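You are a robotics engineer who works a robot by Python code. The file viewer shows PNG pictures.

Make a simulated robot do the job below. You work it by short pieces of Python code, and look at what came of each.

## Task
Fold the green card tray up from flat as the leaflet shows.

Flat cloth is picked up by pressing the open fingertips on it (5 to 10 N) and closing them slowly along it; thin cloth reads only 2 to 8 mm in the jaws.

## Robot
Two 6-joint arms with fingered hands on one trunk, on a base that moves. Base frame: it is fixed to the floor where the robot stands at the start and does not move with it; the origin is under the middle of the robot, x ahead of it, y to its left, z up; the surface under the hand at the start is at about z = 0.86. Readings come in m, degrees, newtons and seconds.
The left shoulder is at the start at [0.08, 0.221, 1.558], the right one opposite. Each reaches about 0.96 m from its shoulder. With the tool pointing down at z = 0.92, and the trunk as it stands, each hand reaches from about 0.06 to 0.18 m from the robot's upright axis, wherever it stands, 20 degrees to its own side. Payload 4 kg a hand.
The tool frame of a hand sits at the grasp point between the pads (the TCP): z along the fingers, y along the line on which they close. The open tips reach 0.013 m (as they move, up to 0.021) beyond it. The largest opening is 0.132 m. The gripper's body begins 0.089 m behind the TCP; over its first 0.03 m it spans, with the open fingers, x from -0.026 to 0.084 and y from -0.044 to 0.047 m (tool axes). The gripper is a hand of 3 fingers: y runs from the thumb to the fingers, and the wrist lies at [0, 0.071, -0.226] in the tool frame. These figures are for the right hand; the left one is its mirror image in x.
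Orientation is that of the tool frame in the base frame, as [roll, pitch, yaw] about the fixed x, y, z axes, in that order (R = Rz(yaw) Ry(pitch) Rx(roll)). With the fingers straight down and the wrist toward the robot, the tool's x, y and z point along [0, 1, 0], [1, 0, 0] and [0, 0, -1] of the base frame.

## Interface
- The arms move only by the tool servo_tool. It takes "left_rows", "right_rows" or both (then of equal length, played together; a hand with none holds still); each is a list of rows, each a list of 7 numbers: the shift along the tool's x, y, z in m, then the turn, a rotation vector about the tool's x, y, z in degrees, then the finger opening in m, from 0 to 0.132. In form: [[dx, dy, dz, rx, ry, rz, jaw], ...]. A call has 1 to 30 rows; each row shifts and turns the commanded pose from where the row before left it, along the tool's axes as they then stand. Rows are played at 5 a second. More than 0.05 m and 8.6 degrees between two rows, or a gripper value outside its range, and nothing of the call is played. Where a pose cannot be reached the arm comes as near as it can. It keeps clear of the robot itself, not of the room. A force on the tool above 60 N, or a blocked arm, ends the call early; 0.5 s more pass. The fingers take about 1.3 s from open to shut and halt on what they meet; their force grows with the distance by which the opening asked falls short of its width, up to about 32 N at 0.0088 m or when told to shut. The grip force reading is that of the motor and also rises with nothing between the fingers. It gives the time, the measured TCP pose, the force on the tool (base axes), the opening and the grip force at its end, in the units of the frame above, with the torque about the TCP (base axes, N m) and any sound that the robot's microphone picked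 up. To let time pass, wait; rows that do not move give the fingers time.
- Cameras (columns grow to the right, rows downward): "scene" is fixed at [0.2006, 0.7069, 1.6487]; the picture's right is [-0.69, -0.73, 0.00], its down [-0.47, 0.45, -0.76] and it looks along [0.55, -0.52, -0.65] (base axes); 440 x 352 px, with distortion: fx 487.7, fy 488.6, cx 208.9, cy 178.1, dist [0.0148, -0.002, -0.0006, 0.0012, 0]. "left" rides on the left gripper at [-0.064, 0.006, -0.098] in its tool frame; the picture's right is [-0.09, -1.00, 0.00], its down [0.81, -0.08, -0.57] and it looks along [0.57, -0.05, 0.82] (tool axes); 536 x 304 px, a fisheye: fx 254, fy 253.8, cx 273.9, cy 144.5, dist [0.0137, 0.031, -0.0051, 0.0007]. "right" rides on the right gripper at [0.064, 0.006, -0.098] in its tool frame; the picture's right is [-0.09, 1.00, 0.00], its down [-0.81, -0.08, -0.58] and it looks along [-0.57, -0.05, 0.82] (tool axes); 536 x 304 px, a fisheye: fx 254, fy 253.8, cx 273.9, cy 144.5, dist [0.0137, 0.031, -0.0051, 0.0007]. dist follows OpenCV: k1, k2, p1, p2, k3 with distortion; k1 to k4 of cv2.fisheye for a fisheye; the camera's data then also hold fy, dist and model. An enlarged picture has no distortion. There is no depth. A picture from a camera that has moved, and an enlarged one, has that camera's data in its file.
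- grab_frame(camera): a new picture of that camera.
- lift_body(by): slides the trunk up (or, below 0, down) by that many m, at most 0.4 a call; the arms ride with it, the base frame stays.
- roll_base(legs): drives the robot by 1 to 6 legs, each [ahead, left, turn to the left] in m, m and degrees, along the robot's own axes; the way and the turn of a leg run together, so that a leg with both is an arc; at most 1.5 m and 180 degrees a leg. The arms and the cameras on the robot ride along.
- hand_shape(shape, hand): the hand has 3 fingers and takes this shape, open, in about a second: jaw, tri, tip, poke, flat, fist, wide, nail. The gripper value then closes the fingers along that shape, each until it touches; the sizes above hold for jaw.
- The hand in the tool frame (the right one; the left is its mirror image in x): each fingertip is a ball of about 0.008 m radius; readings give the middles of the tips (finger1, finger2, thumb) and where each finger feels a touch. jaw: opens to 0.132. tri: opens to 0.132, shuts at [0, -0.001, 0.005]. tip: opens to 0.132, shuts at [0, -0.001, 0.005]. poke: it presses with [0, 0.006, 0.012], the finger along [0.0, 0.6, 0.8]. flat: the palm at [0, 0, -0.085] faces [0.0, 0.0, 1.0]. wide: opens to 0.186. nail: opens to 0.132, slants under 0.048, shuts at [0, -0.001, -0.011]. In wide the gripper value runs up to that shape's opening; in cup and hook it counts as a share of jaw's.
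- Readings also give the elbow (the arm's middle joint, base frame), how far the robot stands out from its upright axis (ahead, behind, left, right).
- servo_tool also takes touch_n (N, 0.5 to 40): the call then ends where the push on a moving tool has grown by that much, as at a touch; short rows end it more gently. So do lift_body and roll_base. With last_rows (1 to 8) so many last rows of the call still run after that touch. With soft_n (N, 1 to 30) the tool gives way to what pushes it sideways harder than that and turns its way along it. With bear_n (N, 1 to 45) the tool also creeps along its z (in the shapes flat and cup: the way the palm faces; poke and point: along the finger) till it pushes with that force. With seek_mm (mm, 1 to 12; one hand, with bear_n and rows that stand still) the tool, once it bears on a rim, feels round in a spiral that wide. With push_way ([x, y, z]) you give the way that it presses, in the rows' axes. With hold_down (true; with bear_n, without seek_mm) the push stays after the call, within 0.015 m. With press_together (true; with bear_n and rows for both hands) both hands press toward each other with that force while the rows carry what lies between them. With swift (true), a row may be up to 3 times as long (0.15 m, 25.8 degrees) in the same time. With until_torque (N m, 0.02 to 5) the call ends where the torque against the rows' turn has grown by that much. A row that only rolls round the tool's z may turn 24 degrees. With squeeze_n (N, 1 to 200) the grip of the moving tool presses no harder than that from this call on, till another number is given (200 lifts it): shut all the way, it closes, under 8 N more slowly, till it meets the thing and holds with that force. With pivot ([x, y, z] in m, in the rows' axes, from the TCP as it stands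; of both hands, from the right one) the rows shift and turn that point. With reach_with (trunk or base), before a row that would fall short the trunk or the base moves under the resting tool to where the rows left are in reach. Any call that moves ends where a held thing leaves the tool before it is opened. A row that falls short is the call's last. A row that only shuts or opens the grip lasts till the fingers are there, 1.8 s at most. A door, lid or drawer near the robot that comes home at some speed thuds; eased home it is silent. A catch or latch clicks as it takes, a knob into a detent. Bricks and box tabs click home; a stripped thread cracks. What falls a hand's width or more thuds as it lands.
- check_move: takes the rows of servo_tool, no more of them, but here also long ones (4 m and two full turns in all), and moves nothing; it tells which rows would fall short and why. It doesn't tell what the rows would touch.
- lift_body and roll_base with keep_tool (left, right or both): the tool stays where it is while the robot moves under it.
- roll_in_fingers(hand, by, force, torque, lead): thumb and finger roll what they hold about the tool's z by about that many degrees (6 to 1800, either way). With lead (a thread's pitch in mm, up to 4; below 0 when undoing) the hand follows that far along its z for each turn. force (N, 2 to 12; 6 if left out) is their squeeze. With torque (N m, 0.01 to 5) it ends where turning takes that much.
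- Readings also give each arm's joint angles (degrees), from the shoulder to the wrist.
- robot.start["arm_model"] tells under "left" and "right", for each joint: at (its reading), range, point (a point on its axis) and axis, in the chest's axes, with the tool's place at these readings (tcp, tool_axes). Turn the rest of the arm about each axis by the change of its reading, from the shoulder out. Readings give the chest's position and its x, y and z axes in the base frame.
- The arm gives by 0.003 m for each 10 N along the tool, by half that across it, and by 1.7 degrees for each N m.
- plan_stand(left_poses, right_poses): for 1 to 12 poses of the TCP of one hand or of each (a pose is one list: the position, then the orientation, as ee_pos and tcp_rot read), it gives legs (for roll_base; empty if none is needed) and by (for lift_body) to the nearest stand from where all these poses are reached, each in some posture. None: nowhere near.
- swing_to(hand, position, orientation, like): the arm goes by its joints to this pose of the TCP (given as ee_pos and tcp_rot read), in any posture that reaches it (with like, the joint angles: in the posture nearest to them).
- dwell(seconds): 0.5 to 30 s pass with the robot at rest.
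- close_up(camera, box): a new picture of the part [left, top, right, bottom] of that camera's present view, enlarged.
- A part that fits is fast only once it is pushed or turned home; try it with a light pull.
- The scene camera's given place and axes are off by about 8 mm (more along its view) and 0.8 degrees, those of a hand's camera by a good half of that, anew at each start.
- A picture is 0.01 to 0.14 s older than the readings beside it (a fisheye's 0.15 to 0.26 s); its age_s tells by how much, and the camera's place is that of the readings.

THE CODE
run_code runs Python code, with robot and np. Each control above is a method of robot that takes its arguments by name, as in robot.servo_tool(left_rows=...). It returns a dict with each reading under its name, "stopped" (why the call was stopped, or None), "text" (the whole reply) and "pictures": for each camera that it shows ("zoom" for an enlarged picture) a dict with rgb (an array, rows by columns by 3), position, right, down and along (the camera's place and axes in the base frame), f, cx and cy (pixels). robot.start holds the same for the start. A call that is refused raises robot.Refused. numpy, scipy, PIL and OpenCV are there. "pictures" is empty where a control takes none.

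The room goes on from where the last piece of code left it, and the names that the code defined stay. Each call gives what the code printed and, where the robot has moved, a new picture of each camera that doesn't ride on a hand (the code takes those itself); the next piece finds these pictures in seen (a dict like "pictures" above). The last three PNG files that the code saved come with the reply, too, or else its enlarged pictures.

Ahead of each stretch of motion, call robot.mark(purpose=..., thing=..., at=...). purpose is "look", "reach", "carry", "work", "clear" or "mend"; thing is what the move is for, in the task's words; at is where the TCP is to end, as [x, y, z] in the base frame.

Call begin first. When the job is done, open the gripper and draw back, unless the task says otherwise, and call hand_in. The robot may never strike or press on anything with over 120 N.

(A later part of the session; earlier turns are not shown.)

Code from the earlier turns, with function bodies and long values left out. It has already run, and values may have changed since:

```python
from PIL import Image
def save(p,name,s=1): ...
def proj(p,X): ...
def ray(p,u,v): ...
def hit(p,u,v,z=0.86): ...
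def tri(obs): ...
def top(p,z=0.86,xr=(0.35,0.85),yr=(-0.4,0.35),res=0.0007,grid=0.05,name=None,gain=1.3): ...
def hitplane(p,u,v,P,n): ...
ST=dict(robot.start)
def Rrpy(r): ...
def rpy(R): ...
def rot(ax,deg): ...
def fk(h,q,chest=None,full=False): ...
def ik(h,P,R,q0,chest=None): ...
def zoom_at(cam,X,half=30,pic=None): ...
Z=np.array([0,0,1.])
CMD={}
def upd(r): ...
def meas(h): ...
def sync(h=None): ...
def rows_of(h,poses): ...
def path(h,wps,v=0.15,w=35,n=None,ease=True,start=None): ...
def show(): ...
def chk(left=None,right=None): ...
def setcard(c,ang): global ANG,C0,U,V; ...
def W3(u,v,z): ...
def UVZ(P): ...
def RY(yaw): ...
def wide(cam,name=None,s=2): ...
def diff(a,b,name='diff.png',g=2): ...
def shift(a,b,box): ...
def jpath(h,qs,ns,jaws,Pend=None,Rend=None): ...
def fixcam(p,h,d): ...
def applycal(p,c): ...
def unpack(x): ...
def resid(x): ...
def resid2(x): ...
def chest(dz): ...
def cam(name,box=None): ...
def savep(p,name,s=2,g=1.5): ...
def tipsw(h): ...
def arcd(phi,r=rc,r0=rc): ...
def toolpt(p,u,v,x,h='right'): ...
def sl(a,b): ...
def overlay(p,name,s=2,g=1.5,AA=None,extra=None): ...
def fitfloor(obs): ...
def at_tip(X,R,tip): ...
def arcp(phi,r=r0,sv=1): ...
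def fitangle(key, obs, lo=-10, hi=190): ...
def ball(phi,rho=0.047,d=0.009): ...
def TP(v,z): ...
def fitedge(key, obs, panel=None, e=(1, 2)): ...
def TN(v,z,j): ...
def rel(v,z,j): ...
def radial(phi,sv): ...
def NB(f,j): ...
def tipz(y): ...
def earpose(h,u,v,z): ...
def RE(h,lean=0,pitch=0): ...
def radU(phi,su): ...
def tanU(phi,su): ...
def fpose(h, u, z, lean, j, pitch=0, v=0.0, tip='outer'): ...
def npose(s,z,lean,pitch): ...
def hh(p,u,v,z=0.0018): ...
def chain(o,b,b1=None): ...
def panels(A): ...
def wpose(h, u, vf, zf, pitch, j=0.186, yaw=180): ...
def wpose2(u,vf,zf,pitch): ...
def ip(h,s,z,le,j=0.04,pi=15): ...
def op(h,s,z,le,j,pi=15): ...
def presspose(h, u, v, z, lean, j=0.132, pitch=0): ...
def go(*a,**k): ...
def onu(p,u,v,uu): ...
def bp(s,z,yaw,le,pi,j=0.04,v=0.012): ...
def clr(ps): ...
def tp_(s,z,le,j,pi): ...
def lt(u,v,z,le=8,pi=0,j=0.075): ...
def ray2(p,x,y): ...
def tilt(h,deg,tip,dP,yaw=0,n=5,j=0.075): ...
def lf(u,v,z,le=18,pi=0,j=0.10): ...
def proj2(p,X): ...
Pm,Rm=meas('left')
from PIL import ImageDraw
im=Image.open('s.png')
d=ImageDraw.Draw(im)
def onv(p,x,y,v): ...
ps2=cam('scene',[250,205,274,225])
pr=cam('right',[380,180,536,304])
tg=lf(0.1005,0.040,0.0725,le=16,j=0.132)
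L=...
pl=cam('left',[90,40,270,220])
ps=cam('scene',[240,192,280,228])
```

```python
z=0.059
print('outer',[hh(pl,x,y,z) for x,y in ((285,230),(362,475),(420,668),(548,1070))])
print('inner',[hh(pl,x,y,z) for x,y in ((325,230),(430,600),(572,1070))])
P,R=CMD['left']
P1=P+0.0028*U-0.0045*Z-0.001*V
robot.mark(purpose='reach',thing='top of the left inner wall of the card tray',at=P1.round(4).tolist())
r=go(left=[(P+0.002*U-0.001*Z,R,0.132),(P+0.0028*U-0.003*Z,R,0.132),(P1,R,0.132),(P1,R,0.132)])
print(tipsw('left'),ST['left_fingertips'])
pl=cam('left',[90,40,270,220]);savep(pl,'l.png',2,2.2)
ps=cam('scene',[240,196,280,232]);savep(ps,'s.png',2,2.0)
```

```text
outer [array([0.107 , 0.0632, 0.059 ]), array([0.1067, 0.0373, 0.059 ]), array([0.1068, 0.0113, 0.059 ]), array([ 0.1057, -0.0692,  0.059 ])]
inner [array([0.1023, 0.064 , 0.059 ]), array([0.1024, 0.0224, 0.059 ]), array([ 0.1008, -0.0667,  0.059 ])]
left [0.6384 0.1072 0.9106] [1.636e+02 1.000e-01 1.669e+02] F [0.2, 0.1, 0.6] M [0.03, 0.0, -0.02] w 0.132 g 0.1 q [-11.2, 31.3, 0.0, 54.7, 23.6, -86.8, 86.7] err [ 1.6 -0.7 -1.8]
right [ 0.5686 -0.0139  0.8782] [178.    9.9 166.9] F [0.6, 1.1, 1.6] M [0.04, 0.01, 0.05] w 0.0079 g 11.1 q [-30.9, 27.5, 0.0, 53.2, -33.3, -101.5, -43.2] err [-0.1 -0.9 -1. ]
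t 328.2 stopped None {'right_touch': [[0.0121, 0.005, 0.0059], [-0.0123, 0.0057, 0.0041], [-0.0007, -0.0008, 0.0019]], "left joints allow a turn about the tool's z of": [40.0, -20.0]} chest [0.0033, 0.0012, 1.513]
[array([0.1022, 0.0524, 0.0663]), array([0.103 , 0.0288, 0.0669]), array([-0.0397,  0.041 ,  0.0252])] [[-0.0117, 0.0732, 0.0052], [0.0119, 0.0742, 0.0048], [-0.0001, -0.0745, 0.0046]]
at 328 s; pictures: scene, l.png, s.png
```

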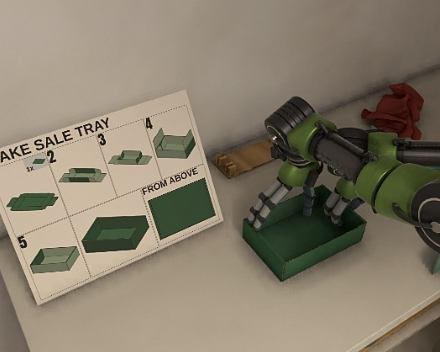

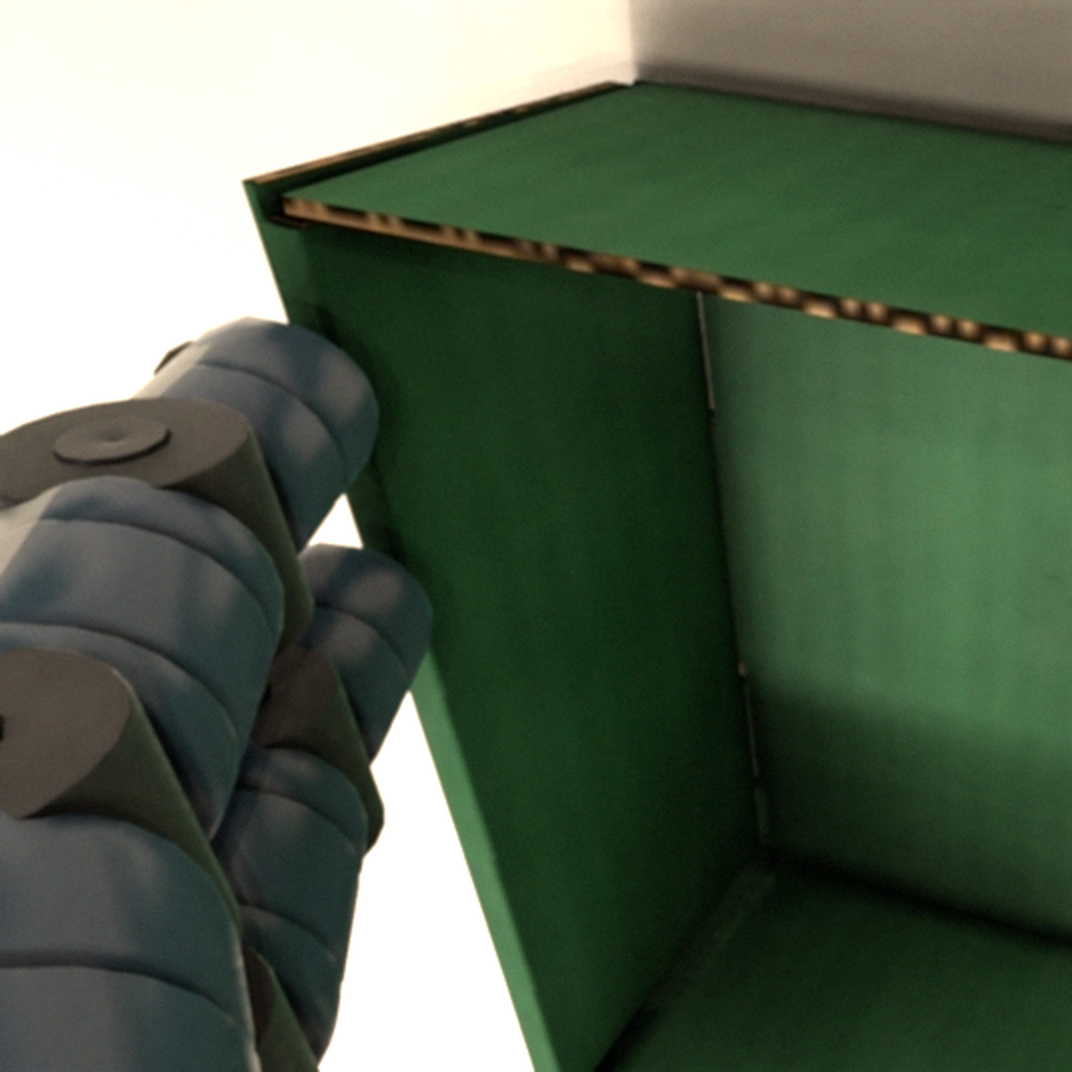

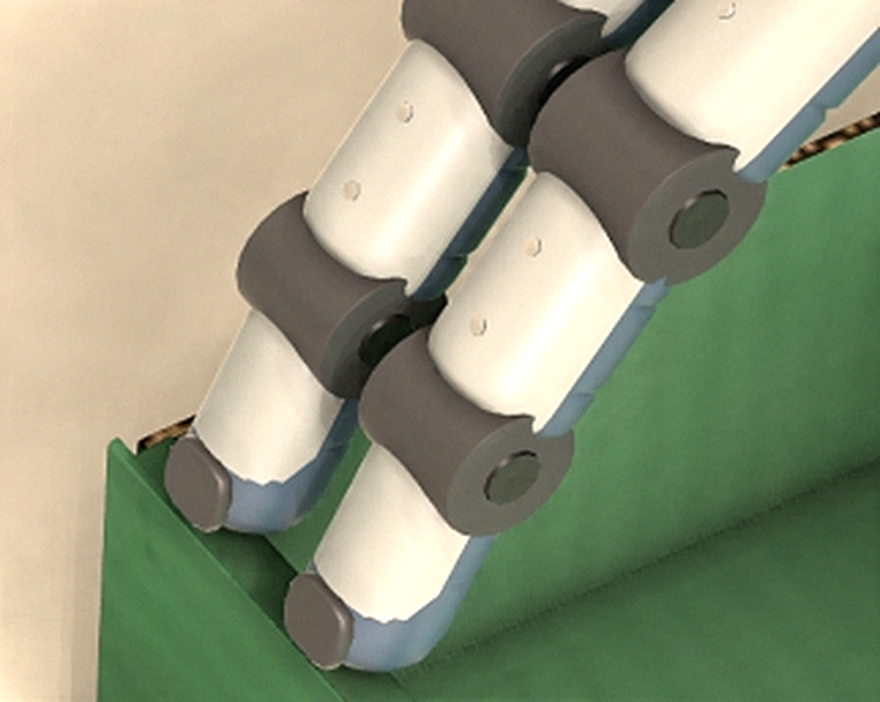

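```python
Pm,Rm=meas('left')
B=[Pm+Rm@np.array(t) for t in ST['left_fingertips'][:2]]
for nm,p in (('l.png',pl),('s.png',ps)):
    im=Image.open(nm);d=ImageDraw.Draw(im)
    for X in B:
        (x,y),rr=proj2(p,X);print(nm,x,y,rr);d.ellipse([x-rr,y-rr,x+rr,y+rr],outline='red')
    for uu,col in ((0.102,'yellow'),(0.107,'cyan')):
        a=proj2(p,W3(uu,0.07,0.058))[0];b=proj2(p,W3(uu,-0.02,0.058))[0];d.line([tuple(a),tuple(b)],fill=col)
    im.save(nm)
```

```text
l.png 263.0 387.0 90
l.png 325.0 606.0 80
s.png 256.0 463.0 76
s.png 375.0 603.0 77
at 328 s; pictures: l.png, s.png
```

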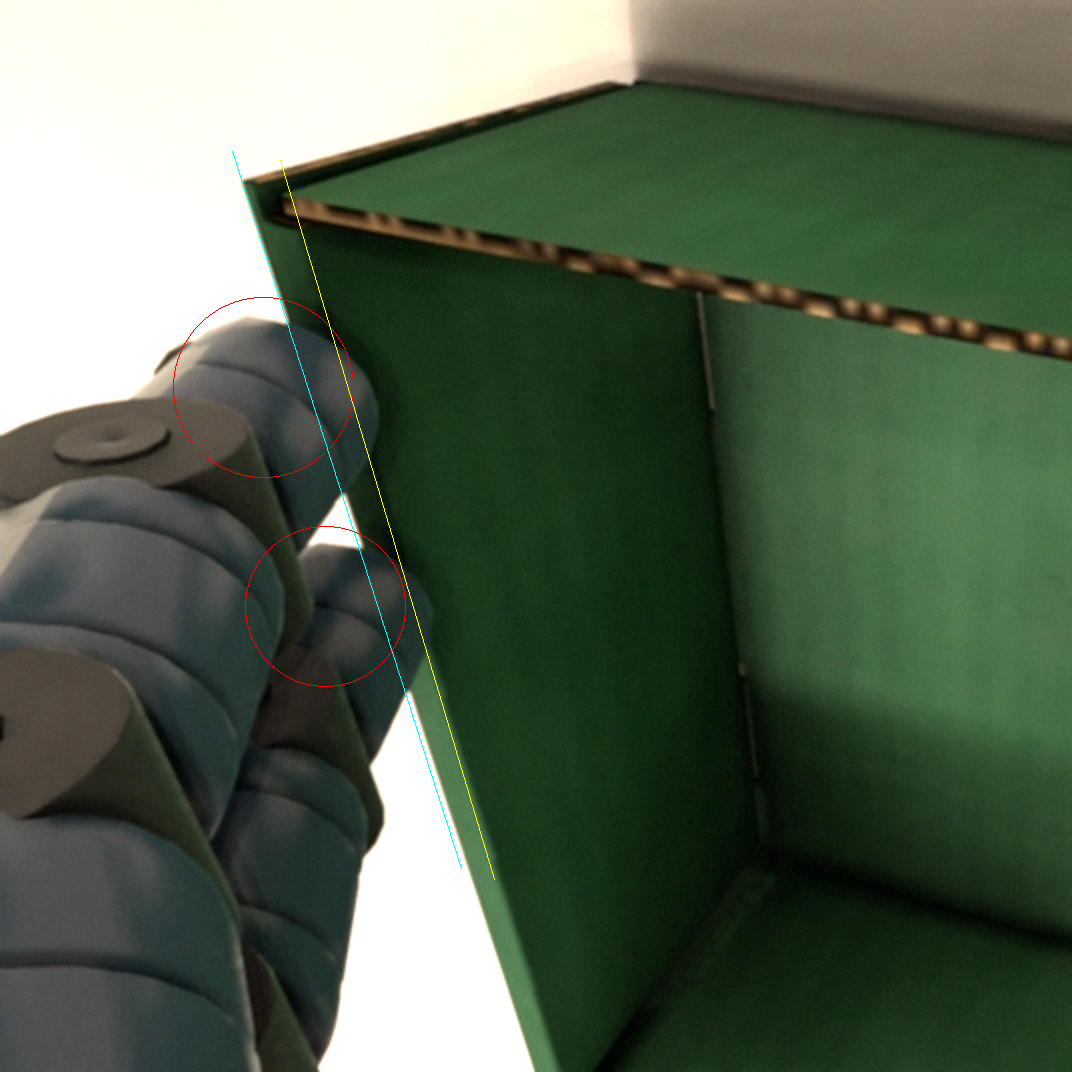

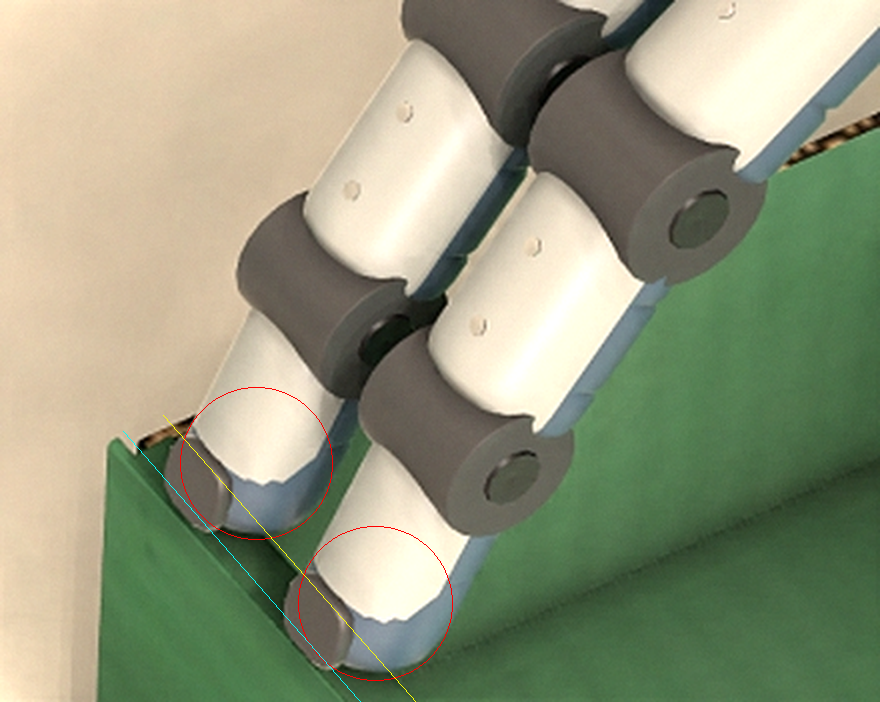

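```python
P,R=CMD['left']
Pa=P-0.0020*U+0.0005*Z
P1=Pa-0.011*Z-0.001*V
robot.mark(purpose='work',thing='top of the left inner wall of the card tray',at=P1.round(4).tolist())
L=[(Pa,R,0.132)]+[(Pa+(P1-Pa)*s,R,0.132) for s in (0.1,0.3,0.5,0.7,0.87,1,1,1)]
r=go(left=L)
print(tipsw('left'),ST['left_fingertips'])
pl=cam('left',[90,40,270,220]);savep(pl,'l.png',2,2.2)
ps=cam('scene',[240,196,280,232]);savep(ps,'s.png',2,2.0)
```

```text
left [0.6375 0.1035 0.9062] [163.    0.4 167.2] F [-2.3, -5.1, 9.3] M [0.8, -0.11, 0.08] w 0.132 g 0.0 q [-11.9, 31.5, 0.0, 53.3, 23.0, -85.1, 86.9] err [ 2.2 -2.7  4.3]
right [ 0.5685 -0.014   0.8782] [178.    9.9 166.9] F [1.6, 2.2, 1.2] M [0.05, 0.0, 0.02] w 0.0076 g 11.4 q [-30.9, 27.7, 0.0, 52.8, -33.3, -101.3, -43.1] err [-0.2 -1.  -1. ]
t 330.5 stopped None {'left_mean force': [-1.4, -4.68, 8.23], 'left_touch': [[-0.0096, 0.0797, 0.0109], [0.0132, 0.0805, 0.0114], None], 'right_mean force': [1.15, 2.69, 1.98], 'right_touch': [[0.0117, 0.0055, 0.0056], [-0.0122, 0.0046, 0.0043], [-0.0005, -0.001, 0.0017]], "left joints allow a turn about the tool's z of": [40.0, -10.0]} chest [0.003, -0.0001, 1.513]
[array([0.0983, 0.0519, 0.0627]), array([0.099 , 0.0283, 0.0632]), array([-0.0432,  0.0414,  0.02  ])] [[-0.0117, 0.0732, 0.0052], [0.0119, 0.0742, 0.0048], [-0.0001, -0.0745, 0.0046]]
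at 330 s; pictures: scene, l.png, s.png
```

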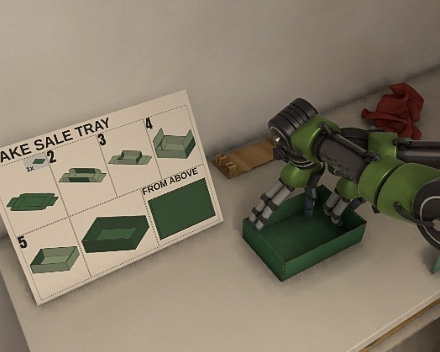

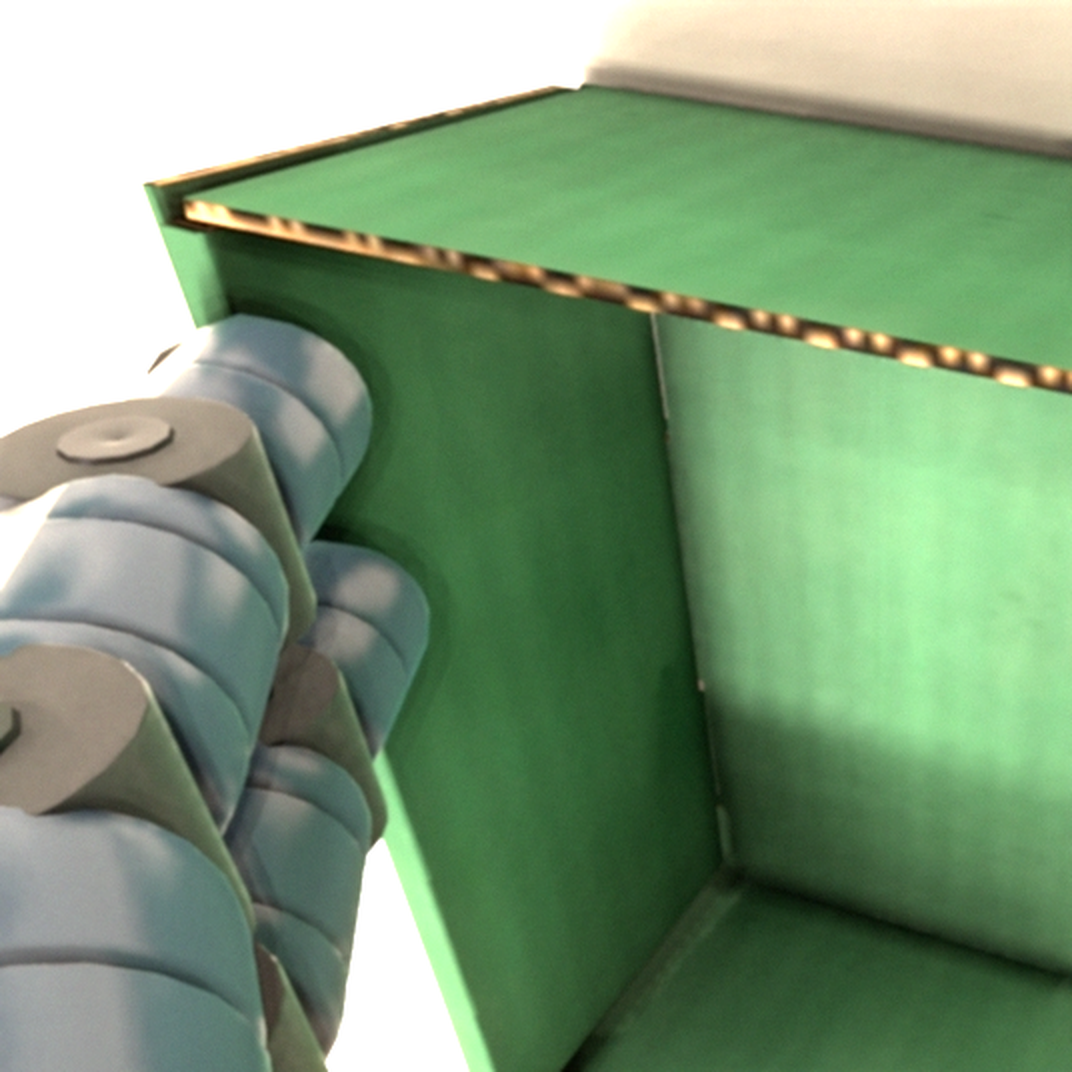

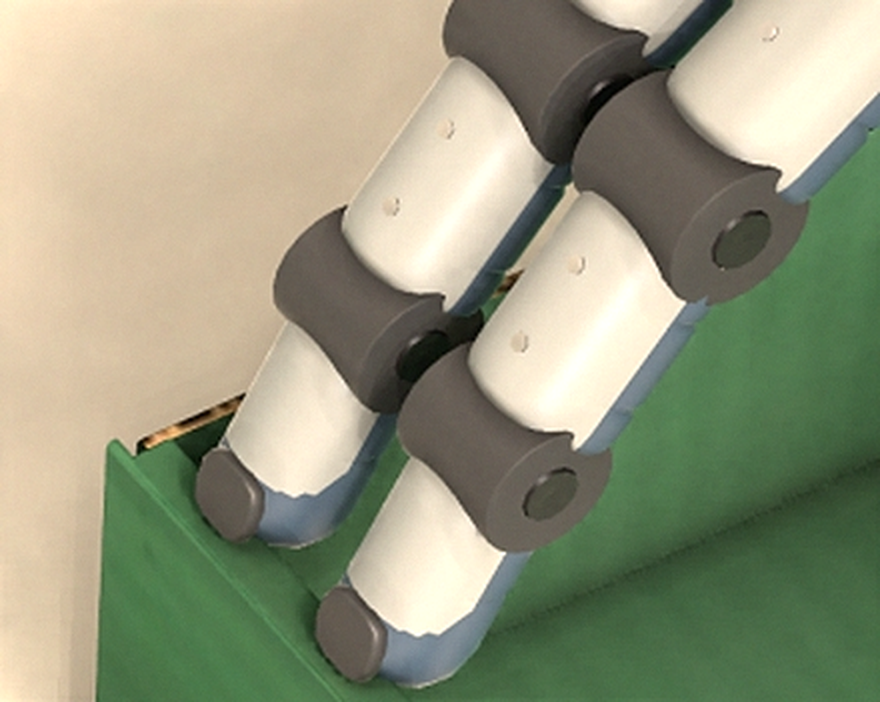

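```python
P,R=CMD['left']
P1=P-0.009*Z-0.0012*U-0.0005*V
robot.mark(purpose='work',thing='top of the left inner wall of the card tray',at=P1.round(4).tolist())
L=[(P+(P1-P)*s,R,0.132) for s in (0.2,0.4,0.6,0.8,1,1,1)]
r=go(left=L)
print(tipsw('left'),ST['left_fingertips'])
pl=cam('left',[90,40,270,220]);savep(pl,'l.png',2,1.6)
ps=cam('scene',[240,196,280,232]);savep(ps,'s.png',2,2.0)
```

```text
left [0.6373 0.1028 0.9023] [161.4   0.9 167.8] F [-6.6, -8.1, 17.4] M [1.54, -0.41, 0.39] w 0.1316 g 0.1 q [-12.4, 31.9, 0.0, 51.9, 21.6, -83.3, 87.6] err [ 2.7 -2.3  9.4]
right [ 0.5671 -0.0149  0.8785] [177.9   9.9 166.8] F [5.0, 6.7, 4.1] M [0.08, 0.0, 0.03] w 0.0076 g 11.9 q [-30.8, 27.8, 0.0, 52.5, -33.2, -101.1, -43.1] err [-1.6 -1.9 -0.7]
t 332.2 stopped None {'left_mean force': [-6.36, -8.16, 18.4], 'left_touch': [[-0.0086, 0.0813, 0.0101], [0.0143, 0.0814, 0.01], None], 'right_mean force': [3.38, 6.44, 3.84], 'right_touch': [[0.0126, 0.0075, 0.0087], [-0.0115, 0.0068, 0.0047], [-0.0008, -0.0001, 0.0013]], "left joints allow a turn about the tool's z of": [30.0, 0.0], 'the left forearm leant on something, up to 19 N': ''} chest [0.0014, -0.0005, 1.5123]
[array([0.0993, 0.0515, 0.062 ]), array([0.0983, 0.0267, 0.0604]), array([-0.0432,  0.0424,  0.0142])] [[-0.0123, 0.0756, 0.0049], [0.0125, 0.0746, 0.0058], [-0.0001, -0.0745, 0.0046]]
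at 332 s; pictures: scene, l.png, s.png
```

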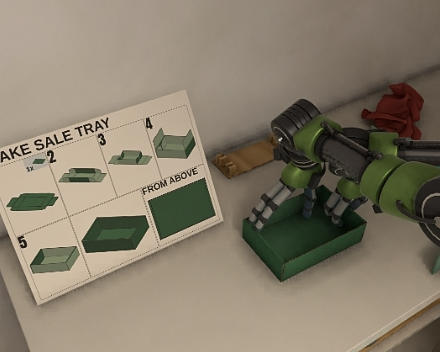

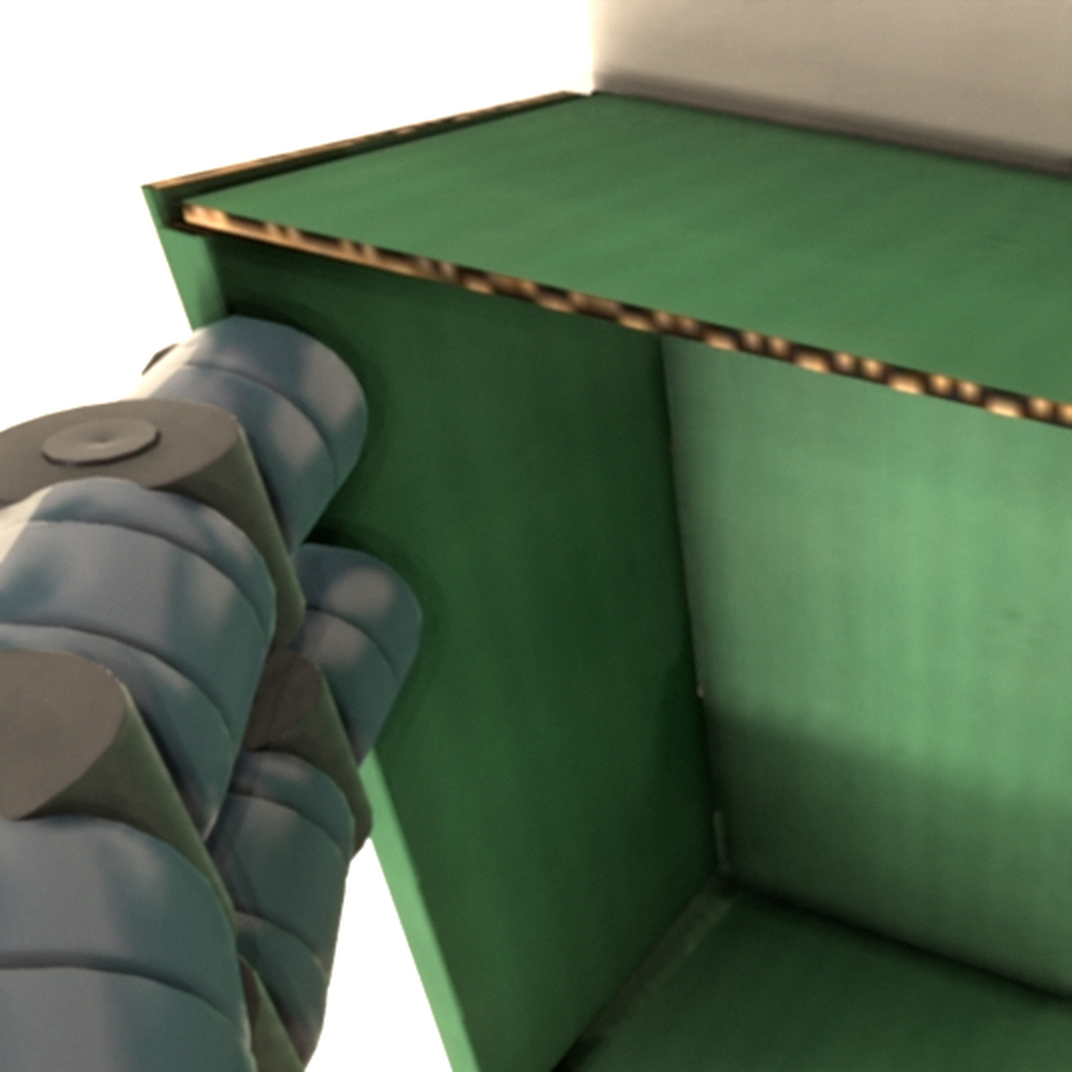

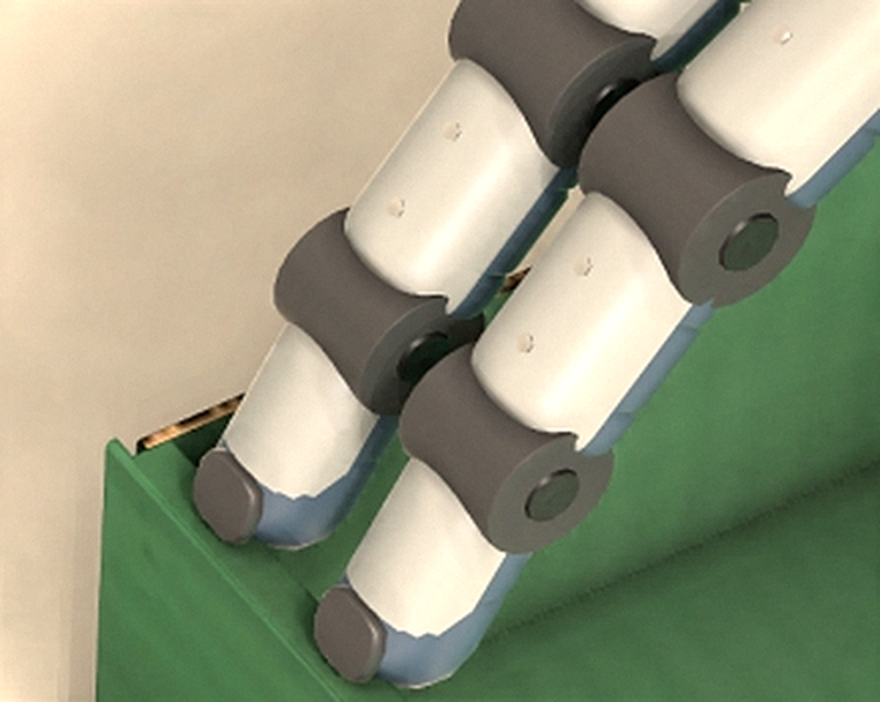

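```python
print(r['text'])
ps=cam('scene',[230,70,440,240]);savep(ps,'s.png',2,1.8)
for h in('left','right'):
    Pm,Rm=meas(h);print(h,'wrist',(Pm+Rm@np.array([0,.071,-.226])).round(3),'elbow',ST[h+'_elbow'])
```

```text
time_s: 332.2
left_ee_pos: [0.6373, 0.1028, 0.9023]
left_tcp_rot: [161.4, 0.9, 167.8]
left_contact_force: [-6.6, -8.1, 17.4]
left_mean force: [-6.36, -8.16, 18.4]
left_moment: [1.54, -0.41, 0.39]
left_width: 0.1316
left_finger_force: 0.1
left_shape: jaw
left_fingertips: [[-0.0123, 0.0756, 0.0049], [0.0125, 0.0746, 0.0058], [-0.0001, -0.0745, 0.0046]]
left_touch: [[-0.0086, 0.0813, 0.0101], [0.0143, 0.0814, 0.01], -]
left_joint angles: [-12.4, 31.9, 0.0, 51.9, 21.6, -83.3, 87.6]
left_elbow: [0.3039, 0.1721, 1.2181]
right_ee_pos: [0.5671, -0.0149, 0.8785]
right_tcp_rot: [177.9, 9.9, 166.8]
right_contact_force: [5.0, 6.7, 4.1]
right_mean force: [3.38, 6.44, 3.84]
right_moment: [0.08, 0.0, 0.03]
right_width: 0.0076
right_finger_force: 11.9
right_shape: wide
right_fingertips: [[0.0115, 0.0123, 0.0054], [-0.0124, 0.0125, 0.0051], [0.0003, -0.0063, 0.0009]]
right_touch: [[0.0126, 0.0075, 0.0087], [-0.0115, 0.0068, 0.0047], [-0.0008, -0.0001, 0.0013]]
right_joint angles: [-30.8, 27.8, 0.0, 52.5, -33.2, -101.1, -43.1]
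right_elbow: [0.2587, -0.1128, 1.1999]
left joints allow a turn about the tool's z of: [30.0, 0.0]
the left forearm leant on something, up to 19 N
trunk travel left (down, up): [-0.765, 0.075]
robot x, y, heading: [-0.001, 0.0042, 0.1]
stands out: [0.718, 0.29, 0.305, 0.32]
chest position: [0.0014, -0.0005, 1.5123]
chest axes: [[1.0, 0.0001, -0.0003], [-0.0001, 1.0, 0.0005], [0.0003, -0.0005, 1.0]]
left wrist [0.633 0.099 1.139] elbow [0.3039, 0.1721, 1.2181]
right wrist [0.543 0.055 1.104] elbow [0.2587, -0.1128, 1.1999]
at 332 s; pictures: s.png
```

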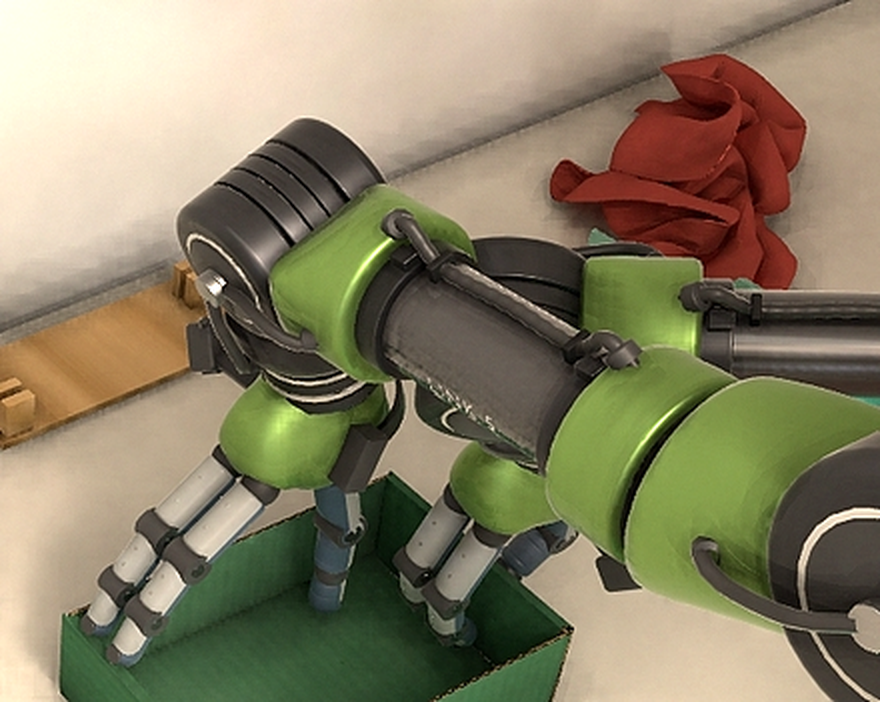

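```python
L=tilt('right',-11,[0,0.003,0.004],0.0005*Z,n=5,j=0.0)
c=chk(right=L)
if 'every row is in reach' in c['text']:
    robot.mark(purpose='mend',thing='right end wall of the card tray',at=L[-1][0].round(4).tolist())
    r=go(right=L+[L[-1]]*2,squeeze_n=12)
    print(tipsw('left'),tipsw('right'))
    pl=cam('left',[90,40,270,220]);savep(pl,'l.png',2,1.6)
    ps=cam('scene',[240,196,280,232]);savep(ps,'s.png',2,2.0)
```

```text
every row is in reach
right fingertips at the last pose, as now bent (base frame): [[0.56, 0.001, 0.874], [0.583, -0.005, 0.878], [0.567, -0.021, 0.876]]
left [0.6385 0.1023 0.9032] [161.2   0.5 167.6] F [-4.3, -0.9, 19.3] M [1.62, -0.31, 0.25] w 0.1316 g 0.0 q [-12.5, 32.2, 0.0, 51.3, 21.2, -83.4, 87.4] err [ 3.9 -2.8 10.3]
right [ 0.5672 -0.0145  0.8788] [166.6  10.  165.1] F [2.0, 3.1, -0.8] M [-0.01, 0.02, 0.02] w 0.0075 g 12.4 q [-27.3, 21.1, 0.0, 64.4, -26.1, -96.7, -46.1] err [-1.4 -0.8 -0.3]
t 334.3 stopped None {'left_mean force': [-2.67, -1.99, 19.34], 'left_touch': [[-0.0098, 0.0812, 0.0101], [0.0134, 0.0821, 0.0096], None], 'right_mean force': [1.43, 2.69, 0.1], 'right_touch': [[0.0111, 0.0059, 0.004], [-0.0121, 0.0067, 0.0034], [0.0, 0.0004, 0.003]], "right joints allow a turn about the tool's z of": [230.0, -120.0], 'the right wrist leant on something, up to 19 N': '', 'heard': 'click, click'} chest [0.0018, 0.0, 1.5123]
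SOUND ['heard: click, click']
[array([0.099 , 0.0531, 0.063 ]), array([0.098 , 0.0284, 0.0616]), array([-0.0433,  0.0432,  0.0148])] [array([-0.0926, -0.0112,  0.0133]), array([-0.0913,  0.0121,  0.0189]), array([-0.1102, -0.001 ,  0.0164])]
at 334 s; pictures: scene, l.png, s.png
```

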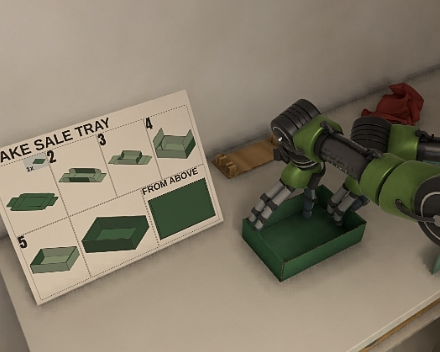

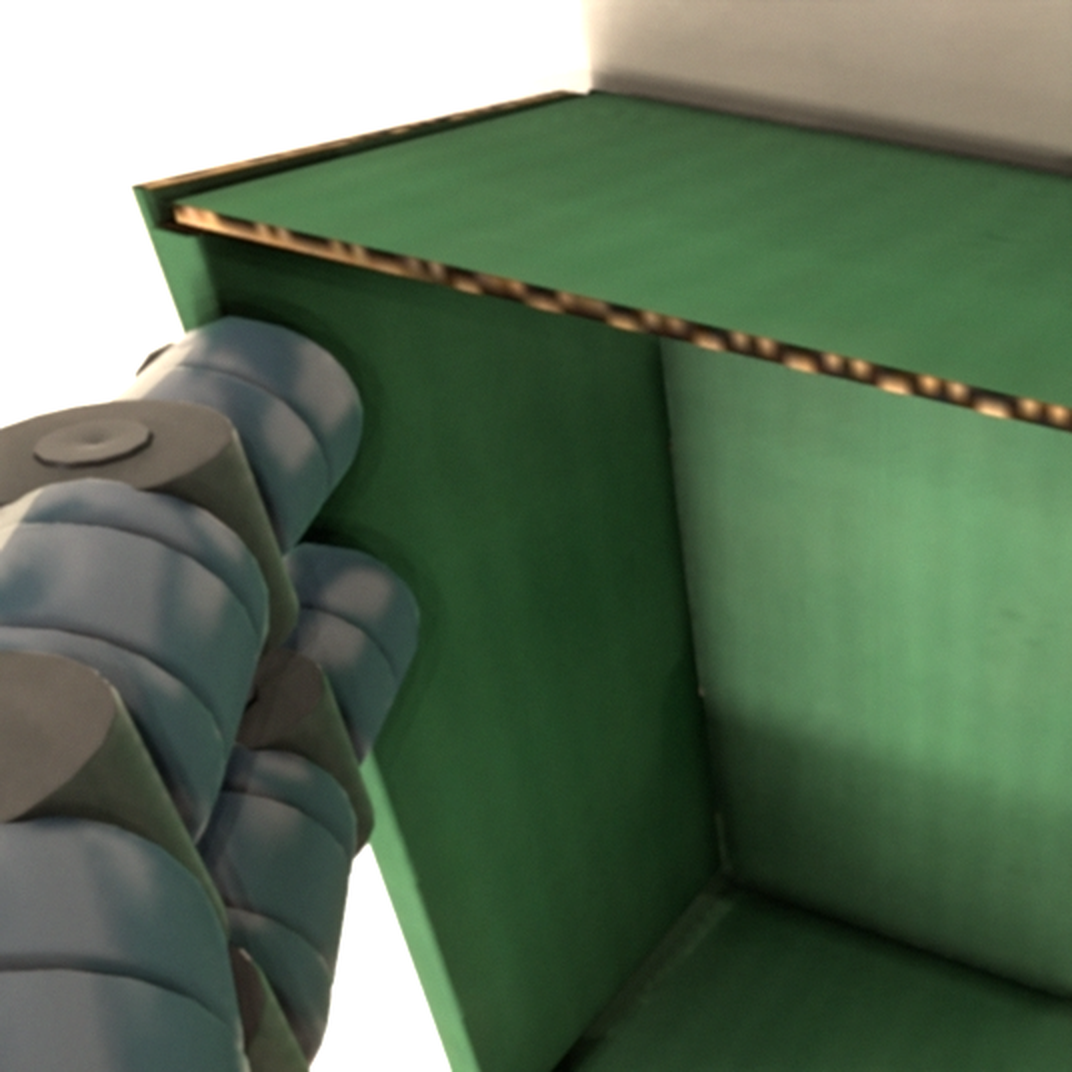

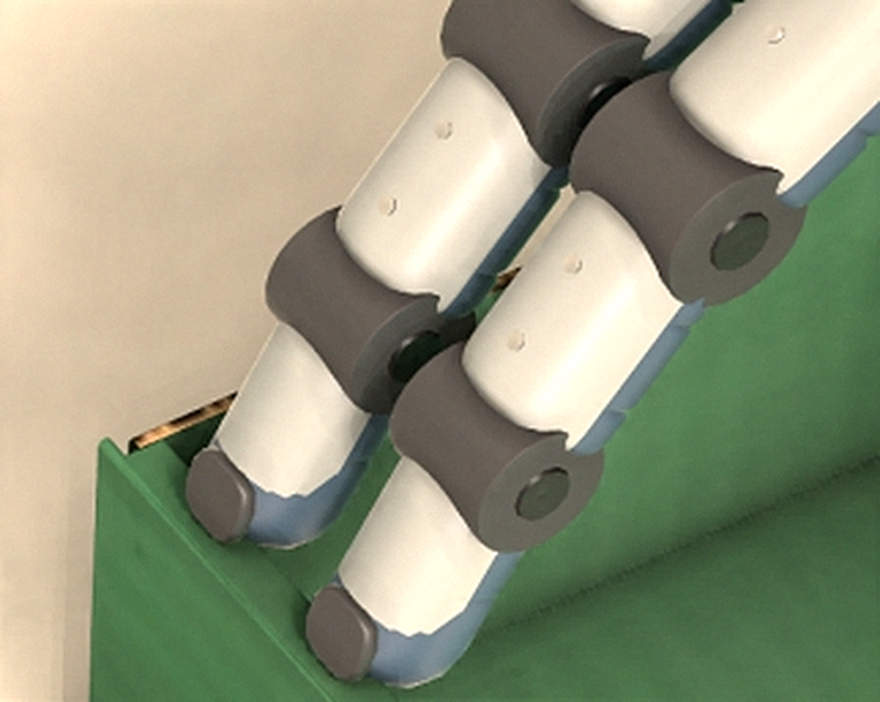

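```python
P,R=CMD['left'];Pr,Rr=CMD['right']
Rl2=rot(V,4)@RY(90)
Pl_end=W3(0.12,0.0,0.175)
Ll=path('left',[(P+0.025*Z+0.001*U,R,0.132),(P+0.075*Z+0.006*U-0.004*V,rot(V,9)@RY(90),0.125),(Pl_end,Rl2,0.10)],v=0.07,w=20)
Pr_end=Pr+0.125*Z-0.012*U
open_rows=[(Pr,Rr,0.0)]*2+[(Pr,Rr,0.016),(Pr,Rr,0.028),(Pr+0.001*Z,Rr,0.034),(Pr+0.003*Z,Rr,0.036)]
Lr=open_rows+path('right',[(Pr+0.075*Z,Rr,0.036),(Pr_end,Rr,0.05)],v=0.08,start=open_rows[-1])
print(len(Ll),len(Lr))
for p in Ll:
    P_,R_,j=p
    print(UVZ(P_+R_@np.array([0,-(j/2+.009),.004])).round(3),UVZ(P_+R_@np.array([0,(j/2+.008),.005])).round(3),UVZ(P_+R_@np.array([0,.071,-.226])).round(3))
c=chk(left=Ll,right=Lr)
```

```text
16 16
[-0.043  0.038  0.014] [0.1   0.038 0.054] [0.034 0.038 0.275]
[-0.043  0.038  0.024] [0.101 0.038 0.064] [0.034 0.038 0.286]
[-0.042  0.037  0.038] [0.101 0.037 0.077] [0.037 0.037 0.299]
[-0.041  0.037  0.055] [0.102 0.037 0.088] [0.046 0.037 0.312]
[-0.04   0.036  0.071] [0.102 0.036 0.099] [0.054 0.036 0.325]
[-0.038  0.034  0.086] [0.103 0.034 0.11 ] [0.063 0.034 0.337]
[-0.035  0.033  0.098] [0.105 0.033 0.118] [0.071 0.033 0.347]
[-0.029  0.031  0.109] [0.107 0.031 0.127] [0.077 0.031 0.356]
[-0.021  0.028  0.119] [0.112 0.028 0.136] [0.086 0.028 0.365]
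[-0.012  0.025  0.129] [0.119 0.025 0.144] [0.096 0.025 0.374]
[-0.001  0.021  0.138] [0.127 0.021 0.151] [0.109 0.021 0.382]
[0.012 0.017 0.146] [0.137 0.017 0.158] [0.122 0.017 0.389]
[0.026 0.012 0.154] [0.149 0.012 0.164] [0.137 0.012 0.395]
[0.041 0.007 0.16 ] [0.162 0.007 0.169] [0.154 0.007 0.4  ]
[0.055 0.002 0.165] [0.172 0.002 0.173] [0.168 0.002 0.404]
[0.061 0.    0.167] [0.178 0.    0.174] [ 0.175 -0.     0.405]
every row is in reach
left fingertips at the last pose, as now bent (base frame): [[0.648, 0.274, 1.035], [0.624, 0.279, 1.035], [0.602, 0.13, 1.025]]
right fingertips at the last pose, as now bent (base frame): [[0.558, -0.012, 0.998], [0.58, -0.017, 1.003], [0.564, -0.033, 1.001]]
at 334 s; pictures: scene
```

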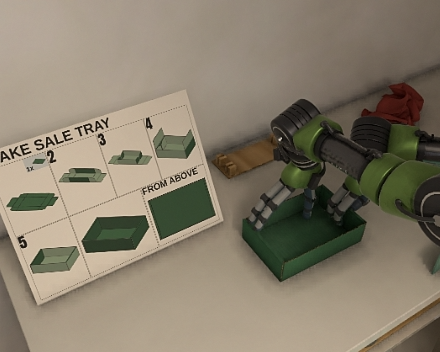

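```python
Pl_end=W3(0.125,-0.03,0.175)
Ll=path('left',[(P+0.025*Z+0.001*U,R,0.132),(P+0.075*Z+0.006*U-0.004*V,rot(V,9)@RY(90),0.125),(Pl_end,Rl2,0.10)],v=0.075,w=20)
Pr_end=Pr+0.135*Z-0.03*U-0.015*V
Lr=open_rows+path('right',[(Pr+0.075*Z,Rr,0.036),(Pr_end,Rr,0.06)],v=0.085,start=open_rows[-1])
for p in Lr: print(UVZ(p[0]).round(4),round(p[2],3))
c=chk(left=Ll,right=Lr)
if 'every row is in reach' in c['text']:
    robot.mark(purpose='clear',thing='green card tray',at=Pl_end.round(4).tolist())
    r=go(left=Ll,right=Lr,squeeze_n=200)
    ps=cam('scene',[225,165,385,293]);savep(ps,'s.png',2,1.6)
    pr=cam('right',[150,0,450,260]);savep(pr,'r.png',2,1.6)
    pl=cam('left',[150,0,450,260]);savep(pl,'l.png',2,1.6)
```

```text
[-0.1031  0.0003  0.0191] 0.0
[-0.1031  0.0003  0.0191] 0.0
[-0.1031  0.0003  0.0191] 0.016
[-0.1031  0.0003  0.0191] 0.028
[-0.1031  0.0003  0.0201] 0.034
[-0.1031  0.0003  0.0221] 0.036
[-0.1031  0.0003  0.0284] 0.036
[-0.1031  0.0003  0.0409] 0.036
[-0.1031  0.0003  0.0562] 0.036
[-0.1031  0.0003  0.0711] 0.036
[-0.1031  0.0003  0.0855] 0.036
[-1.034e-01  1.000e-04  9.950e-02] 0.038
[-0.1069 -0.0016  0.1131] 0.043
[-0.1133 -0.0048  0.1264] 0.048
[-0.1217 -0.009   0.1392] 0.054
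[-0.1292 -0.0128  0.1492] 0.058
[-0.1331 -0.0147  0.1541] 0.06
left hand would fall short: row 16 (row 16: joint 5 at its end (1 is at the shoulder); short by 0.009 m and 0.0 degrees; the last pose is in reach with the trunk moved by 0.05 m; with reach_with the robot looks for a place from which the rows are in reach)
right hand would fall short: row 16, 17 (row 16: joint 5 at its end (1 is at the shoulder); short by 0.014 m and 0.0 degrees; the last pose is in reach with the trunk moved by 0.05 m; with reach_with the robot looks for a place from which the rows are in reach)
left fingertips at the last pose, as now bent (base frame): [[0.62, 0.285, 1.034], [0.596, 0.29, 1.034], [0.574, 0.142, 1.025]]
right fingertips at the last pose, as now bent (base frame): [[0.539, -0.026, 1.008], [0.562, -0.032, 1.013], [0.545, -0.047, 1.011]]
at 334 s; pictures: scene
```

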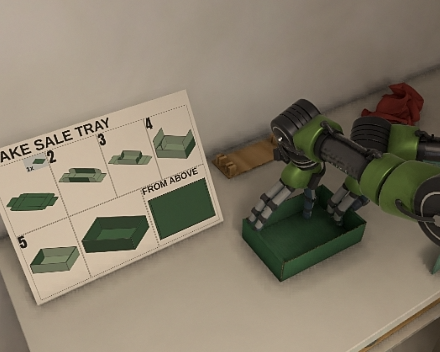

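```python
Ll=path('left',[(P+0.025*Z+0.001*U,R,0.132),(P+0.075*Z+0.006*U-0.004*V,rot(V,9)@RY(90),0.125),(Pl_end,rot(U,-14)@Rl2,0.10)],v=0.075,w=20)
Lr=open_rows+path('right',[(Pr+0.075*Z,Rr,0.036),(Pr_end,rot(U,-11)@Rr,0.06)],v=0.085,start=open_rows[-1])
c=chk(left=Ll,right=Lr)
if 'every row is in reach' in c['text']:
    robot.mark(purpose='clear',thing='green card tray',at=Pl_end.round(4).tolist())
    r=go(left=Ll,right=Lr,squeeze_n=200)
    ps=cam('scene',[225,165,385,293]);savep(ps,'s.png',2,1.6)
    pr=cam('right',[150,0,450,260]);savep(pr,'r.png',2,1.6)
    pl=cam('left',[150,0,450,260]);savep(pl,'l.png',2,1.6)
```

```text
every row is in reach
left fingertips at the last pose, as now bent (base frame): [[0.619, 0.285, 1.037], [0.597, 0.29, 1.032], [0.576, 0.141, 1.025]]
right fingertips at the last pose, as now bent (base frame): [[0.54, -0.027, 1.006], [0.562, -0.032, 1.016], [0.546, -0.047, 1.011]]
left [0.5905 0.2144 1.0338] [176.   14.  167.1] F [0.8, -0.6, -0.7] M [0.03, 0.01, 0.02] w 0.1015 g 0.1 q [7.2, 16.0, 0.0, 96.6, 40.8, -108.5, 80.0] err [-0.5 -0.9 -1.2]
right [ 0.5443 -0.0408  1.0137] [166.5  20.7 165.1] F [-0.4, 0.9, 0.4] M [0.0, -0.04, 0.01] w 0.0599 g 0.1 q [-29.2, 11.0, 0.0, 99.3, -35.5, -111.5, -54.0] err [-2.8 -1.3 -0.4]
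t 338.2 stopped None {"left joints allow a turn about the tool's z of": [10.0, -90.0], "right joints allow a turn about the tool's z of": [0.0, -120.0]} chest [0.0036, 0.001, 1.5136]
at 338 s; pictures: scene, s.png, r.png, l.png
```

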